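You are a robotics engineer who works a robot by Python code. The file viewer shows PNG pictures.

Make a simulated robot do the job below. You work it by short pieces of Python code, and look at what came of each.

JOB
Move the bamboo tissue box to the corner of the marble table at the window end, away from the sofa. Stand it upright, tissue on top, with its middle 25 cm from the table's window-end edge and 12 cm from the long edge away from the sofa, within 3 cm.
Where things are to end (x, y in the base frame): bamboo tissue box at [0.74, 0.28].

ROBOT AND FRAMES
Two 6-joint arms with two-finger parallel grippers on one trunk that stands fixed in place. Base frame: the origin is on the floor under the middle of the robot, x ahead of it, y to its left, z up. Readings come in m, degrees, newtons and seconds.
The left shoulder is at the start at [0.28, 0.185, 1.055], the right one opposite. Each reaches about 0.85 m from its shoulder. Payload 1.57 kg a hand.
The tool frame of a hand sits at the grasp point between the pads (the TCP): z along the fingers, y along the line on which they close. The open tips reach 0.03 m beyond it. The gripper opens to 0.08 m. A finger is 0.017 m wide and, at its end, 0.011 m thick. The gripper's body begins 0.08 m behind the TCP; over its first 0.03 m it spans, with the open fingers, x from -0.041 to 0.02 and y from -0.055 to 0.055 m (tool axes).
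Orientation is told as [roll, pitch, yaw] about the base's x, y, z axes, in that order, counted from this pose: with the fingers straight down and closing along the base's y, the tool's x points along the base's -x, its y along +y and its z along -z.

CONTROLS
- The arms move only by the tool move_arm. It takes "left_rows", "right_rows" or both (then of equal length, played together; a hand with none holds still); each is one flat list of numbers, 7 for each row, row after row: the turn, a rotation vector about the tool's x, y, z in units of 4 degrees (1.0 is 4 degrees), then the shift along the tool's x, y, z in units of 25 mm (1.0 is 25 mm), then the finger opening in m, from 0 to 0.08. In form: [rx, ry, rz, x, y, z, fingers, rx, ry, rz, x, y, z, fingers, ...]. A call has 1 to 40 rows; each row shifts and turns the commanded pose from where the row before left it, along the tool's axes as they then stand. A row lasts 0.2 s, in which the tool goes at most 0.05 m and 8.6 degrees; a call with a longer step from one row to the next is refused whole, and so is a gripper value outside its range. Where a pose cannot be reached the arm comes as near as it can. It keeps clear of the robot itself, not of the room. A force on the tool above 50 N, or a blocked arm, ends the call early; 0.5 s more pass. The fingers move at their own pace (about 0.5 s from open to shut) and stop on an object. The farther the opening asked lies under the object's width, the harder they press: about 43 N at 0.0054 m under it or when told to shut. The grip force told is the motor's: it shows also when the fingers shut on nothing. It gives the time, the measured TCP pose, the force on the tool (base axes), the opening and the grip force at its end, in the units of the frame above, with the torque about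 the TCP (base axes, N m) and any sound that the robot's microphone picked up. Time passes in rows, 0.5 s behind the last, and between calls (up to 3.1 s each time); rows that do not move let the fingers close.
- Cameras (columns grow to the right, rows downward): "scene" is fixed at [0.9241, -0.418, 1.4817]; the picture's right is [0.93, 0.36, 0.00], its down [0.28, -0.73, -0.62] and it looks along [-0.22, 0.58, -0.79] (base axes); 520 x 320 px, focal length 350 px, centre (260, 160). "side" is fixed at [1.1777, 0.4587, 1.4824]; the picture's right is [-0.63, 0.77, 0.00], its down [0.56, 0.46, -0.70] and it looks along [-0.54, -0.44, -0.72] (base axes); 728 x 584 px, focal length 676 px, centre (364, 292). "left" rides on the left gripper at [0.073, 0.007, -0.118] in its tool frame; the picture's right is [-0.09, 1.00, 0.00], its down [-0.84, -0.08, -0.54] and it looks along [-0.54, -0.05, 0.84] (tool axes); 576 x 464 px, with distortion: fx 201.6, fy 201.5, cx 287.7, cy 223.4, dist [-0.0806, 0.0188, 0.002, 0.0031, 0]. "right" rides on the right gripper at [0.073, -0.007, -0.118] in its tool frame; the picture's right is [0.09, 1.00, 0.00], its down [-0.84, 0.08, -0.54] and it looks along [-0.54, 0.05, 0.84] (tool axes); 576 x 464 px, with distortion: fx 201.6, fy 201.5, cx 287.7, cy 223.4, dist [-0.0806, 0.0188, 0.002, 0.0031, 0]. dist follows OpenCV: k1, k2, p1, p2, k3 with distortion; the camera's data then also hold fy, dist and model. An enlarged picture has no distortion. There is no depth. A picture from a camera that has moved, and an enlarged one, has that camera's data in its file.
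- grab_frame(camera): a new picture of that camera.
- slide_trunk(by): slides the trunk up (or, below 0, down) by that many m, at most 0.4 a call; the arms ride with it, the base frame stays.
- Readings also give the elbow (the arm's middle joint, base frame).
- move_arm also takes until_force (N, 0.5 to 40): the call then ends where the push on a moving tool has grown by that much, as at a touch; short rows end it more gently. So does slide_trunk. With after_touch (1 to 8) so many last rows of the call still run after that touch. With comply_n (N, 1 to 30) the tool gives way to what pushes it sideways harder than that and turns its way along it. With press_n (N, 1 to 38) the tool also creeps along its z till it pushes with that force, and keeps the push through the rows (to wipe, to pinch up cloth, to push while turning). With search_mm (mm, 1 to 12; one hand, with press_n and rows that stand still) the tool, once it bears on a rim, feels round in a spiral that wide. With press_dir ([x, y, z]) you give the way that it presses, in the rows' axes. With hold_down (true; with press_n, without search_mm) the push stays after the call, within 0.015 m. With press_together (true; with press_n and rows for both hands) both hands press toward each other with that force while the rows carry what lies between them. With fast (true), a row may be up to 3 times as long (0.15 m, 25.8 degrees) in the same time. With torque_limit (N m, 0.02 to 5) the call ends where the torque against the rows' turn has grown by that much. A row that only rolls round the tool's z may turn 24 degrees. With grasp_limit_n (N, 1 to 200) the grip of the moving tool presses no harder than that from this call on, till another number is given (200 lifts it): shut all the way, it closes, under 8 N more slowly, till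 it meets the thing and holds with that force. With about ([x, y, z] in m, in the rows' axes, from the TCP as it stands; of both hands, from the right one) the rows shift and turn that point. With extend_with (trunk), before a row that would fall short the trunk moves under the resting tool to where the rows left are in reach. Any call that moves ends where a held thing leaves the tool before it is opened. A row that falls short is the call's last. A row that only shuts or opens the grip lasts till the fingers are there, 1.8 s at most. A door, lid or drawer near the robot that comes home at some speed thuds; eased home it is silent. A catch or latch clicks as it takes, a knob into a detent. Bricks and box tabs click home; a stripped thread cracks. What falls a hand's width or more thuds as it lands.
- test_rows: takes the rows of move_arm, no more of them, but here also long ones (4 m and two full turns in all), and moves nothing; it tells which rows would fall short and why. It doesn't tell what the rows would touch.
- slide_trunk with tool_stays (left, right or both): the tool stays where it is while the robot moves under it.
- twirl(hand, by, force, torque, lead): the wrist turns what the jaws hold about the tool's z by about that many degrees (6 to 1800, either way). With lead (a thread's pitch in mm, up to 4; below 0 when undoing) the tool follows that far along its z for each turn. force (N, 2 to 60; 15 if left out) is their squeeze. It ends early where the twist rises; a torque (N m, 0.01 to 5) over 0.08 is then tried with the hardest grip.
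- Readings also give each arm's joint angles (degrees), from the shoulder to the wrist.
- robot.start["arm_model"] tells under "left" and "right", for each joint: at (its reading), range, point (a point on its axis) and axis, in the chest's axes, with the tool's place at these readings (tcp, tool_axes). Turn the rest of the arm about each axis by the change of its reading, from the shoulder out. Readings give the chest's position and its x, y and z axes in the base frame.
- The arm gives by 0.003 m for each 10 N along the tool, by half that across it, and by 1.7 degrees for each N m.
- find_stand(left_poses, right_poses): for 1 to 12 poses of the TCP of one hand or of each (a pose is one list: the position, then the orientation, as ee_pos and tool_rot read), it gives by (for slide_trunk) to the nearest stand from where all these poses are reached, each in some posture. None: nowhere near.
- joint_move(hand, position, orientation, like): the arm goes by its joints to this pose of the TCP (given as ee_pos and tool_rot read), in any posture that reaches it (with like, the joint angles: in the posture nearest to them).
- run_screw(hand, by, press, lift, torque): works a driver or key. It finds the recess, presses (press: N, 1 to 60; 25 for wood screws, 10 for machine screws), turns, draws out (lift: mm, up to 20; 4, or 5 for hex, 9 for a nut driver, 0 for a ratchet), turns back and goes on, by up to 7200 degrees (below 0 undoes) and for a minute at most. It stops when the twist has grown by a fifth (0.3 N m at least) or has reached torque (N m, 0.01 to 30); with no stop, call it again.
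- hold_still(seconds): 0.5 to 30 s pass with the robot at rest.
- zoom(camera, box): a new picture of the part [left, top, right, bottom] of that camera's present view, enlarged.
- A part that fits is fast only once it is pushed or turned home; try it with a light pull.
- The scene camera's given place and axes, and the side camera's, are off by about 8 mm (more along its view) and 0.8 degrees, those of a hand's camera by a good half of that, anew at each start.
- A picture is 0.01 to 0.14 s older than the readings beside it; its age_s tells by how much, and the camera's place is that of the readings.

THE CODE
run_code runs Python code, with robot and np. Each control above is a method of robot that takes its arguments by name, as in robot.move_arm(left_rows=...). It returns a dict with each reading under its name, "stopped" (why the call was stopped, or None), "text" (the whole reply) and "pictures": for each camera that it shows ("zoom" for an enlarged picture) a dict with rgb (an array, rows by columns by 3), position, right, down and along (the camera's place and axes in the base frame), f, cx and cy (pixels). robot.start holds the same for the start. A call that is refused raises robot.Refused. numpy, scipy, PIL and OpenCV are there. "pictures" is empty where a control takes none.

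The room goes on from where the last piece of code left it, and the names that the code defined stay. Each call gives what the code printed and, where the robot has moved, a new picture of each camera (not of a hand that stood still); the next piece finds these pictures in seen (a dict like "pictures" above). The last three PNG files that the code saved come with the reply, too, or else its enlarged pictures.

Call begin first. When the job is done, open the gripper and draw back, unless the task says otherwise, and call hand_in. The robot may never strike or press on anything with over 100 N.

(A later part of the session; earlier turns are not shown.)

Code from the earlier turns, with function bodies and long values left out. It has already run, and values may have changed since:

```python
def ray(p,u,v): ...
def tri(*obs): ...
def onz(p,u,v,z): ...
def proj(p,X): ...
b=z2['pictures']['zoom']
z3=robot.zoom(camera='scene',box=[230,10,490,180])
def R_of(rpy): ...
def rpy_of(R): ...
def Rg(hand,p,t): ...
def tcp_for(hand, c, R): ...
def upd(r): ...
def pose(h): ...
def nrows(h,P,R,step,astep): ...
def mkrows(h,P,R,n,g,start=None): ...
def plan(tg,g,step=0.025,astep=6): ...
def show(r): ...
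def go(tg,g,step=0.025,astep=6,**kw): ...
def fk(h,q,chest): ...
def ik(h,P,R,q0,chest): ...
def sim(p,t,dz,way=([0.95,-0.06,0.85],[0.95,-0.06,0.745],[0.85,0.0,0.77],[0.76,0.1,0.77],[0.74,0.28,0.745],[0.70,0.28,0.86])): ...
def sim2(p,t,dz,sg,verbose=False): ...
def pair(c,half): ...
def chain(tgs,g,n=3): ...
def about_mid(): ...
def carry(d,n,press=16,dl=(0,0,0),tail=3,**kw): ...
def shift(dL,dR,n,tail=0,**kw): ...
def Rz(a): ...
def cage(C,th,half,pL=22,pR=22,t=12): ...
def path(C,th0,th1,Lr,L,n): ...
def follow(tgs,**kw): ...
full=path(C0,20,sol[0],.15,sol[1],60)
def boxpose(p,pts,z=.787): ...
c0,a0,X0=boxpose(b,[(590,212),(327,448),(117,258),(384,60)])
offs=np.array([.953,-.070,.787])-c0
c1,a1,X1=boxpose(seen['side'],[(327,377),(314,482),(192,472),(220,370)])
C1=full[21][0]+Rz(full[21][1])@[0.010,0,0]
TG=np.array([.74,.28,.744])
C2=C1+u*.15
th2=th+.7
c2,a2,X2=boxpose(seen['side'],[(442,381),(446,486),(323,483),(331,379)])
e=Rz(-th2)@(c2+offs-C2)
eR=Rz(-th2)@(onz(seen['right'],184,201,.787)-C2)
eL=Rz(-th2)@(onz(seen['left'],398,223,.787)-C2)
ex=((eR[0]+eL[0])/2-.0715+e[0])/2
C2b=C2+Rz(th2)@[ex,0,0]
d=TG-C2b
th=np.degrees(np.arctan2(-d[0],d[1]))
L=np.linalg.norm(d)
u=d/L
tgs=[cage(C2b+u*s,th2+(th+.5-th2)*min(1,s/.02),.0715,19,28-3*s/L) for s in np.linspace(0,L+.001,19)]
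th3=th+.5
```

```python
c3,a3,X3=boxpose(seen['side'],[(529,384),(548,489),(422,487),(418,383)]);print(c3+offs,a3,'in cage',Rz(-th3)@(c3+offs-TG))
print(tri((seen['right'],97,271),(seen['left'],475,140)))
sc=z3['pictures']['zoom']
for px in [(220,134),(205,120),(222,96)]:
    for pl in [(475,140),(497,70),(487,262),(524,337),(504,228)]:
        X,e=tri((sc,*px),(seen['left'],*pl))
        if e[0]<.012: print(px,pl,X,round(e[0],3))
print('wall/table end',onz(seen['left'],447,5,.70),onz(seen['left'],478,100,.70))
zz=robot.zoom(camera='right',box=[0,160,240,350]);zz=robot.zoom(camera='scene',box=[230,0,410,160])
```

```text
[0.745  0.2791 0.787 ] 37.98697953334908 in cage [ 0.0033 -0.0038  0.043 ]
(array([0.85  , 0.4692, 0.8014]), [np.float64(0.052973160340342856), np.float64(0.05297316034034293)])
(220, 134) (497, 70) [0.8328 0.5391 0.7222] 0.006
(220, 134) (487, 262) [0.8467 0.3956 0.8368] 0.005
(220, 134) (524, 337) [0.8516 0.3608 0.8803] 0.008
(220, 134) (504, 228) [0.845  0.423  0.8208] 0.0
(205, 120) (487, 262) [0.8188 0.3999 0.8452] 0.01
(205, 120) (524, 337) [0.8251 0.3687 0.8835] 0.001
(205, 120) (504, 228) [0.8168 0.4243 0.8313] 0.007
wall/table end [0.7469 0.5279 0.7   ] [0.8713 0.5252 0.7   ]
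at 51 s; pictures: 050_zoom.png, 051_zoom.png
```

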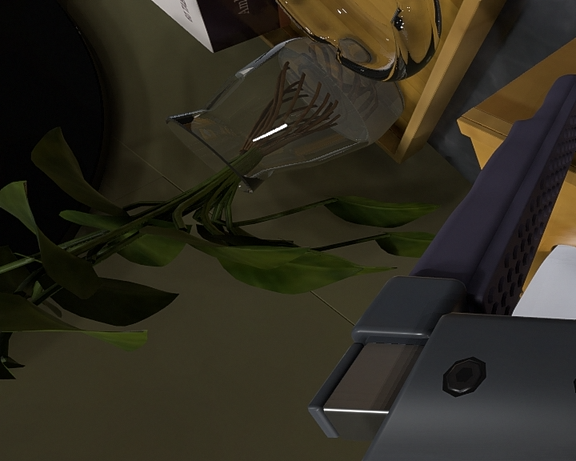

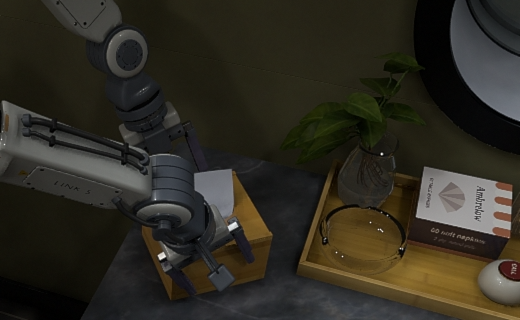

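```python
tgs=[cage(TG,th3*(1-f)-1.0*f,.0712,19+2*f,25-3*f) for f in np.linspace(0,1,31)[1:]]
t=robot.test_rows(**chain(tgs,0.08,1));print(t['text'])
if 'every row' in t['text']:
    r=follow(tgs,until_force=12)
```

```text
every row is in reach
stopped None
left [0.7294, 0.3657, 0.7716] [21.7, -11.0, -95.2] [-1.0, 1.8, 0.2] [0.03, -0.02, 0.08] 0.0799 [31.5, 32.9, 0.0, 103.2, 36.2, 37.8, -152.4]
right [0.7284, 0.1937, 0.7692] [-22.4, -11.1, 93.7] [-0.6, -2.0, 0.4] [-0.08, 0.0, 0.1] 0.0803 [-42.5, 41.6, 0.0, 87.1, -12.5, 27.6, -39.2]
at 58 s; pictures: scene, right, left, side
```

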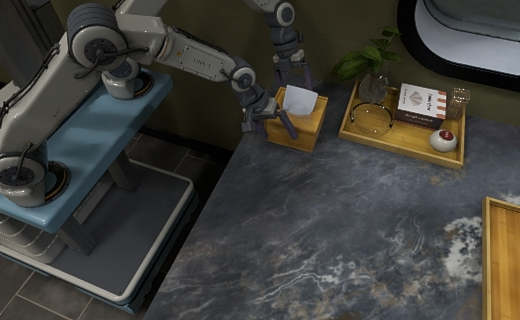

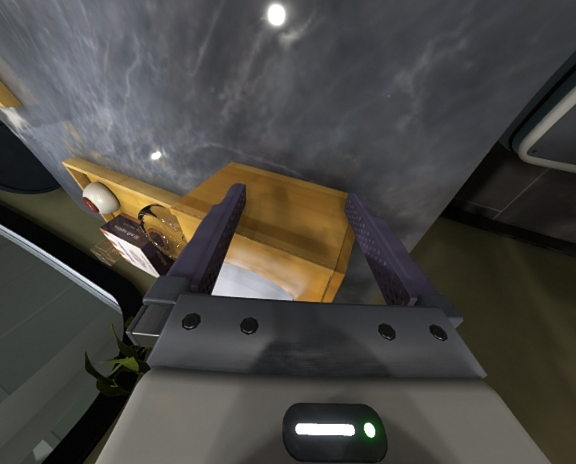

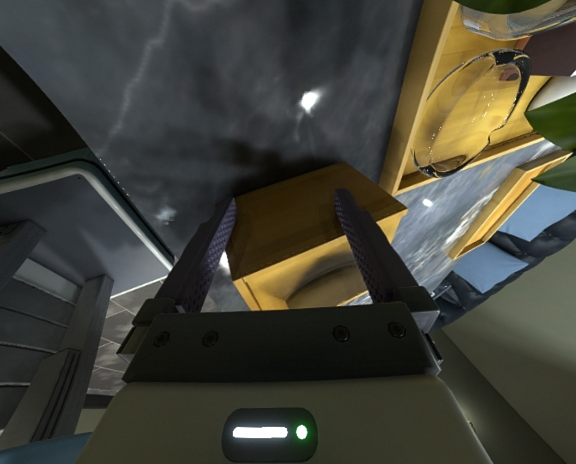

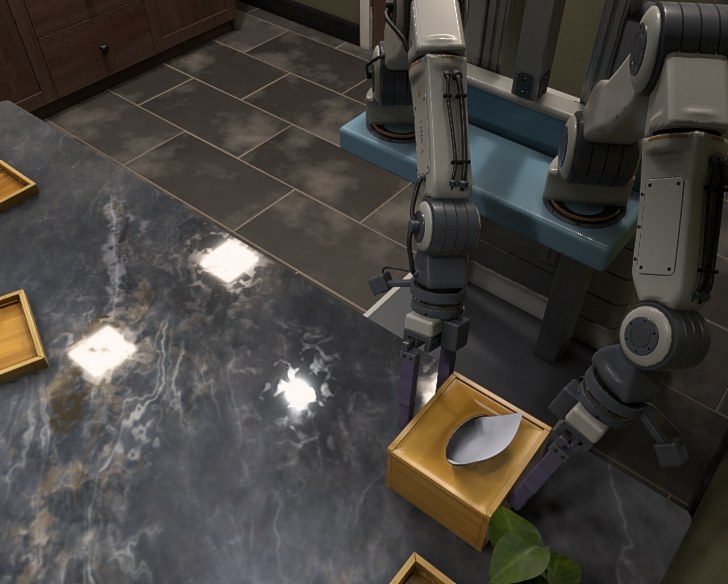

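```python
c4,a4,X4=boxpose(seen['side'],[(552,428),(485,517),(387,448),(454,372)]);print(c4+offs,a4)
print('R cam',onz(seen['right'],233,162,.70),onz(seen['right'],170,206,.787),onz(seen['right'],345,273,.787))
print('L cam',onz(seen['left'],343,161,.70),onz(seen['left'],408,208,.787),onz(seen['left'],233,281,.787))
print('edge',onz(seen['left'],95,155,.70),onz(seen['left'],170,255,.70),onz(seen['right'],440,216,.70),onz(seen['right'],520,110,.70))
```

```text
[0.7586 0.2746 0.787 ] 0.011199012896523015
R cam [0.8227 0.2056 0.7   ] [0.8233 0.2038 0.787 ] [0.6831 0.2021 0.787 ]
L cam [0.824  0.3512 0.7   ] [0.8292 0.3475 0.787 ] [0.6826 0.3451 0.787 ]
edge [0.6216 0.4192 0.7   ] [0.6179 0.3062 0.7   ] [0.6192 0.1977 0.7   ] [0.621  0.1156 0.7   ]
at 58 s; pictures: none, as the robot has not moved
```

```python
Ca=np.array([.755,.279,.744]);Cb=np.array([.755,.215,.744]);Cc=np.array([.738,.281,.744])
d=Cc-Cb;th=np.degrees(np.arctan2(-d[0],d[1]));print(th)
tgs=[cage(TG+(Ca-TG)*f,-1+f,.0735,21,22) for f in (.25,.5,.75,1)]
tgs+=[cage(Ca+(Cb-Ca)*f,0,.0715,21,22) for f in np.linspace(0,1,11)[1:]]
tgs+=[cage(Cb,th*f,.0712,21,22) for f in np.linspace(0,1,12)[1:]]
tgs+=[cage(Cb+d*f,th,.0715,21,22) for f in np.linspace(0,1,12)[1:]]
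t=robot.test_rows(**chain(tgs,0.08,1));print(t['text'])
if 'every row' in t['text']:
    r=follow(tgs,until_force=12)
```

```text
14.444035724492236
every row is in reach
stopped None
left [0.708, 0.3612, 0.7697] [21.4, -11.1, -79.9] [0.1, 0.8, 0.6] [0.01, 0.03, 0.01] 0.0799 [30.7, 28.0, 0.0, 113.2, 39.7, 27.6, -142.4]
right [0.7505, 0.1951, 0.7683] [-22.3, -10.9, 108.9] [1.5, -1.7, -0.1] [-0.03, 0.0, 0.01] 0.0803 [-38.0, 44.2, 0.0, 82.2, 5.0, 29.1, -72.5]
at 67 s; pictures: scene, right, left, side
```

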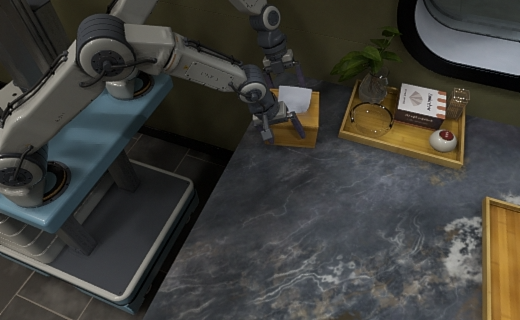

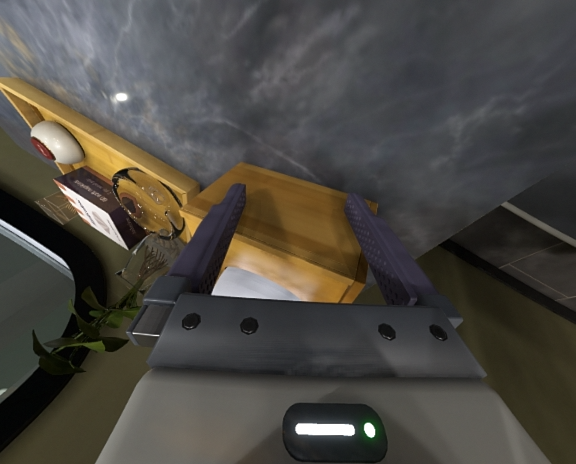

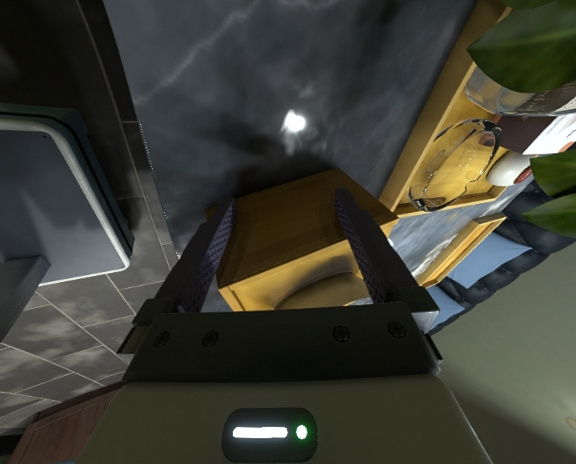

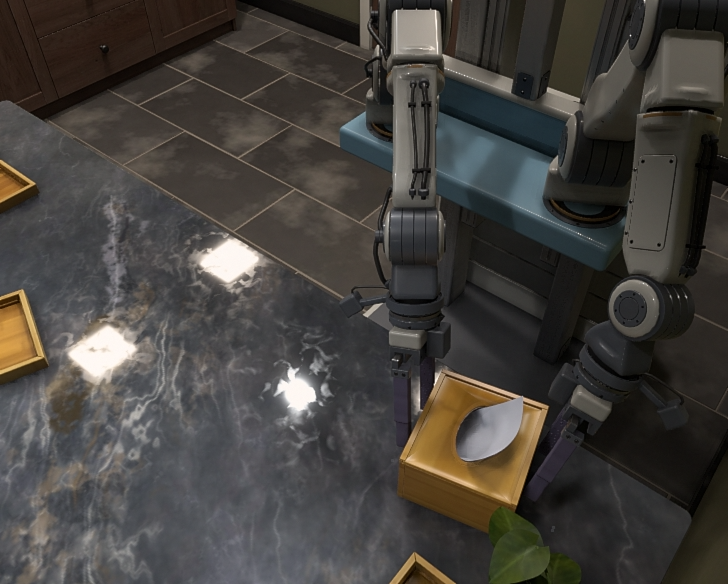

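```python
Cd=np.array([.739,.281,.744])
tgs=[cage(Cd,th*(1-f)-1.0*f,.0712,21,22) for f in np.linspace(0,1,14)[1:]]
r=follow(tgs,until_force=12)
if r['stopped'] is None:
    tgs=[cage(Cd,0,h_,21,22) for h_ in (.075,.079,.083)]
    r=follow(tgs,until_force=8)
    tgs=[cage(Cd+np.array([-.05,-.005,.15])*f,0,.083,21,22) for f in np.linspace(0,1,11)[1:]]
    t=robot.test_rows(**chain(tgs,0.08,1));print(t['text'])
    if 'every row' in t['text'] and r['stopped'] is None: r=follow(tgs,until_force=8)
```

```text
stopped None
left [0.7306, 0.3687, 0.7698] [21.3, -11.3, -95.1] [-0.5, 1.3, -0.6] [0.02, 0.0, 0.1] 0.0799 [31.7, 33.5, 0.0, 102.3, 35.6, 38.5, -151.9]
right [0.7266, 0.1954, 0.7699] [-22.4, -11.1, 93.5] [-0.5, -1.5, 1.1] [-0.07, 0.0, 0.07] 0.0803 [-42.7, 41.6, 0.0, 86.8, -12.8, 27.9, -38.5]
stopped None
left [0.7301, 0.3771, 0.769] [21.3, -11.3, -94.6] [0.2, 0.4, -0.4] [0.0, -0.04, 0.03] 0.0799 [32.8, 34.0, 0.0, 101.6, 35.5, 39.0, -152.2]
right [0.729, 0.1844, 0.7722] [-22.3, -11.6, 94.5] [-0.1, -0.7, -0.1] [0.02, -0.01, 0.02] 0.0803 [-41.2, 40.5, 0.0, 89.1, -10.2, 26.2, -42.8]
every row is in reach
stopped None
left [0.6787, 0.3726, 0.92] [21.6, -11.0, -94.3] [0.1, -0.8, -0.1] [-0.01, 0.0, 0.0] 0.0799 [36.2, 14.3, 0.0, 100.5, 26.3, 58.0, -141.2]
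right [0.6781, 0.1796, 0.9161] [-22.4, -11.1, 94.5] [0.0, 0.1, -0.1] [0.03, -0.01, 0.02] 0.0803 [-45.2, 23.5, 0.0, 87.8, -9.3, 45.1, -41.8]
at 78 s; pictures: scene, right, left, side
```

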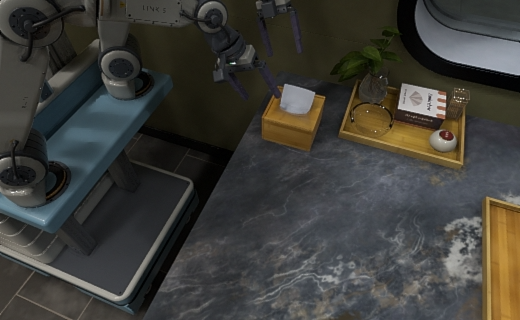

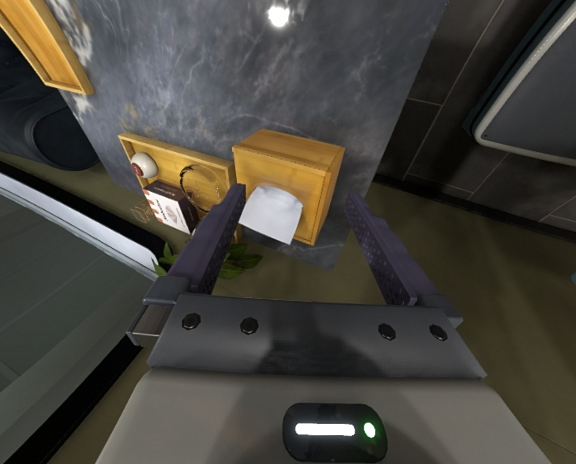

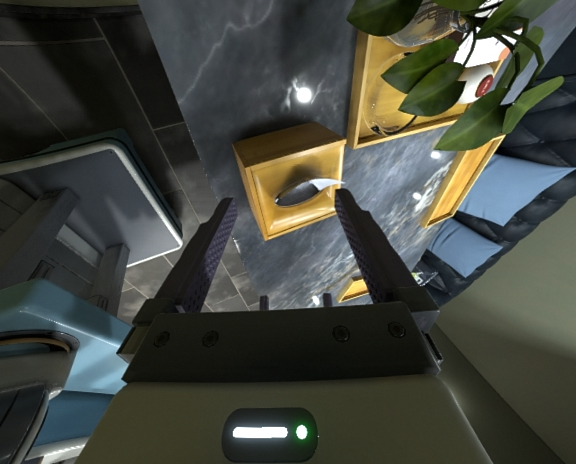

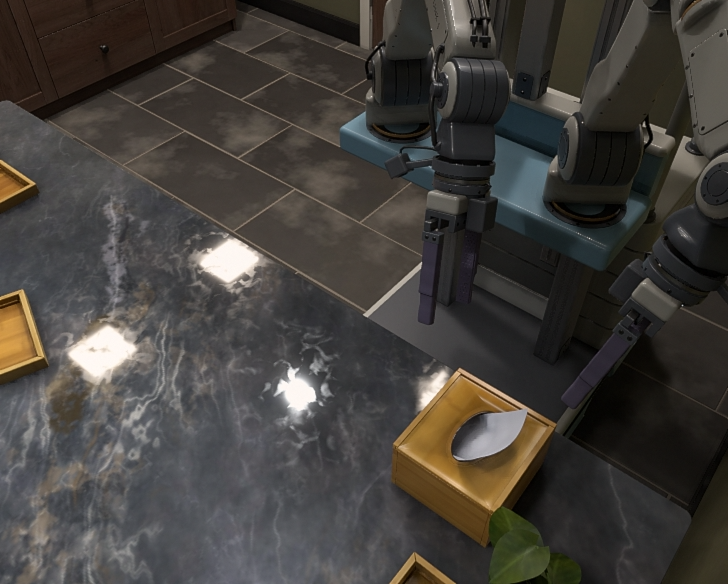

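```python
c5,a5,X5=boxpose(seen['side'],[(557,424),(490,513),(393,444),(460,368)]);print('side',c5+offs,a5)
Ls,Rs=seen['left'],seen['right']
A_=tri((Ls,246,168),(Rs,314,246));C_=onz(Rs,232,148,.787);D_=tri((Ls,266,240),(Rs,331,174));B_=onz(Ls,346,140,.787)
print(A_,B_,C_,D_);mid=(A_[0]+B_+C_+D_[0])/4;print('hand cams',mid)
print('long edge',onz(Ls,160,60,.70),onz(Ls,205,175,.70),onz(Rs,408,98,.70),'window end',onz(Rs,300,259,.70),onz(Rs,331,268,.70))
print('side: long edge',onz(seen['side'],600,459,.708)+offs,'end',onz(seen['side'],675,552,.708)+offs)
tg={'left':(np.array([.60,.35,1.0]),pose('left')[1]),'right':(np.array([.64,.02,1.0]),pose('right')[1])}
tg={'left':(np.array([.63,.35,1.0]),Rg('left',12,6)),'right':(np.array([.66,.05,1.0]),Rg('right',12,6))}
t=robot.test_rows(**plan(tg,0.08,.015));print(t['text'])
if 'every row' in t['text']: r=go(tg,0.08,.015,until_force=10)
zz=robot.zoom(camera='scene',box=[230,20,490,180])
```

```text
side [0.7498 0.2766 0.787 ] -0.06710738276606905
(array([0.6724, 0.3483, 0.7843]), [np.float64(0.004007545686295361), np.float64(0.004007545686295422)]) [0.8197 0.351  0.787 ] [0.8151 0.21   0.787 ] (array([0.6758, 0.2091, 0.784 ]), [np.float64(0.003149257083158875), np.float64(0.0031492570831589245)])
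hand cams [0.7458 0.2796 0.7856]
long edge [0.6201 0.4656 0.7   ] [0.6191 0.3128 0.7   ] [0.6152 0.1253 0.7   ] window end [0.7018 0.5146 0.7   ] [0.6208 0.5018 0.7   ]
side: long edge [0.6312 0.4014 0.708 ] end [0.6885 0.5229 0.708 ]
every row is in reach
stopped None
left [0.6305, 0.3511, 0.9993] [12.1, -6.2, -91.4] [-0.4, -0.7, 0.7] [0.01, 0.02, -0.02] 0.0799 [32.1, 5.1, 0.0, 94.2, 12.2, 74.1, -125.6]
right [0.6605, 0.05, 1.0004] [-12.5, -5.8, 91.5] [0.1, -0.3, -0.1] [-0.02, 0.01, 0.0] 0.0803 [-32.5, 11.4, 0.0, 85.8, -1.6, 69.1, -58.0]
at 85 s; pictures: scene, right, left, side, 065_zoom.png
```

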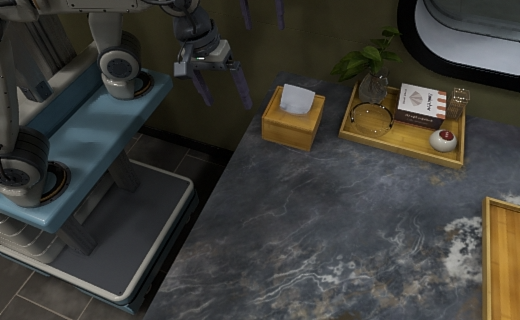

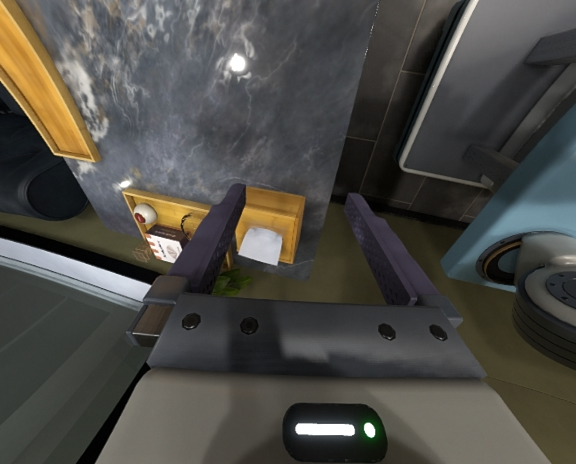

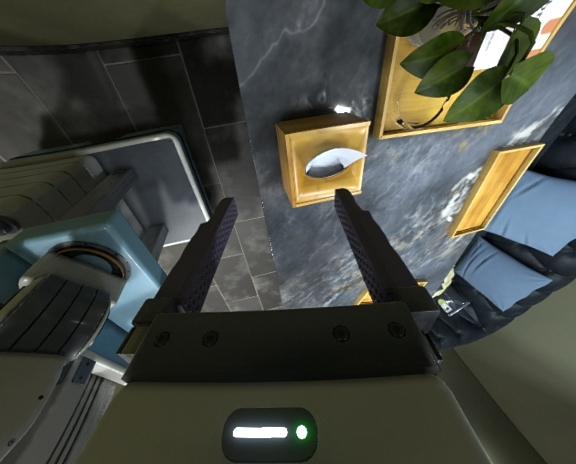

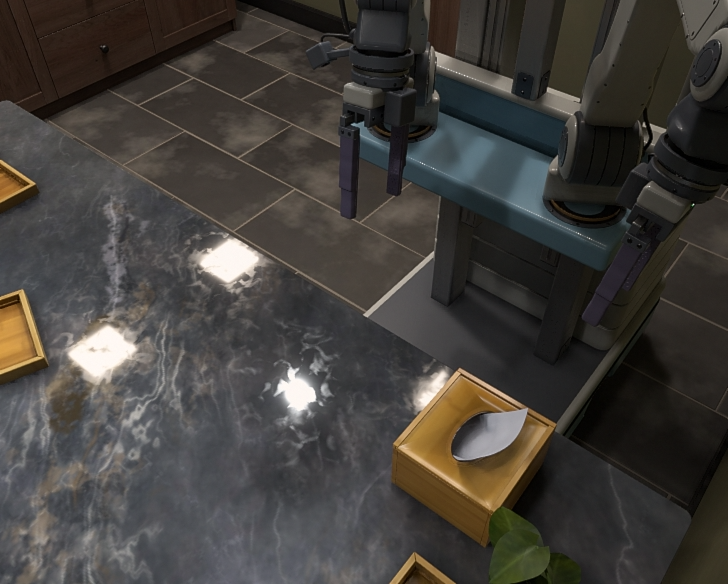

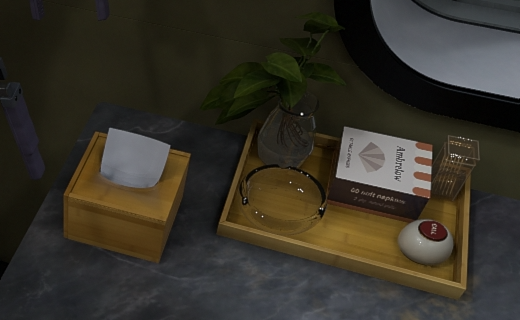

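Request:
hand_in()

```text
Handed in.
```

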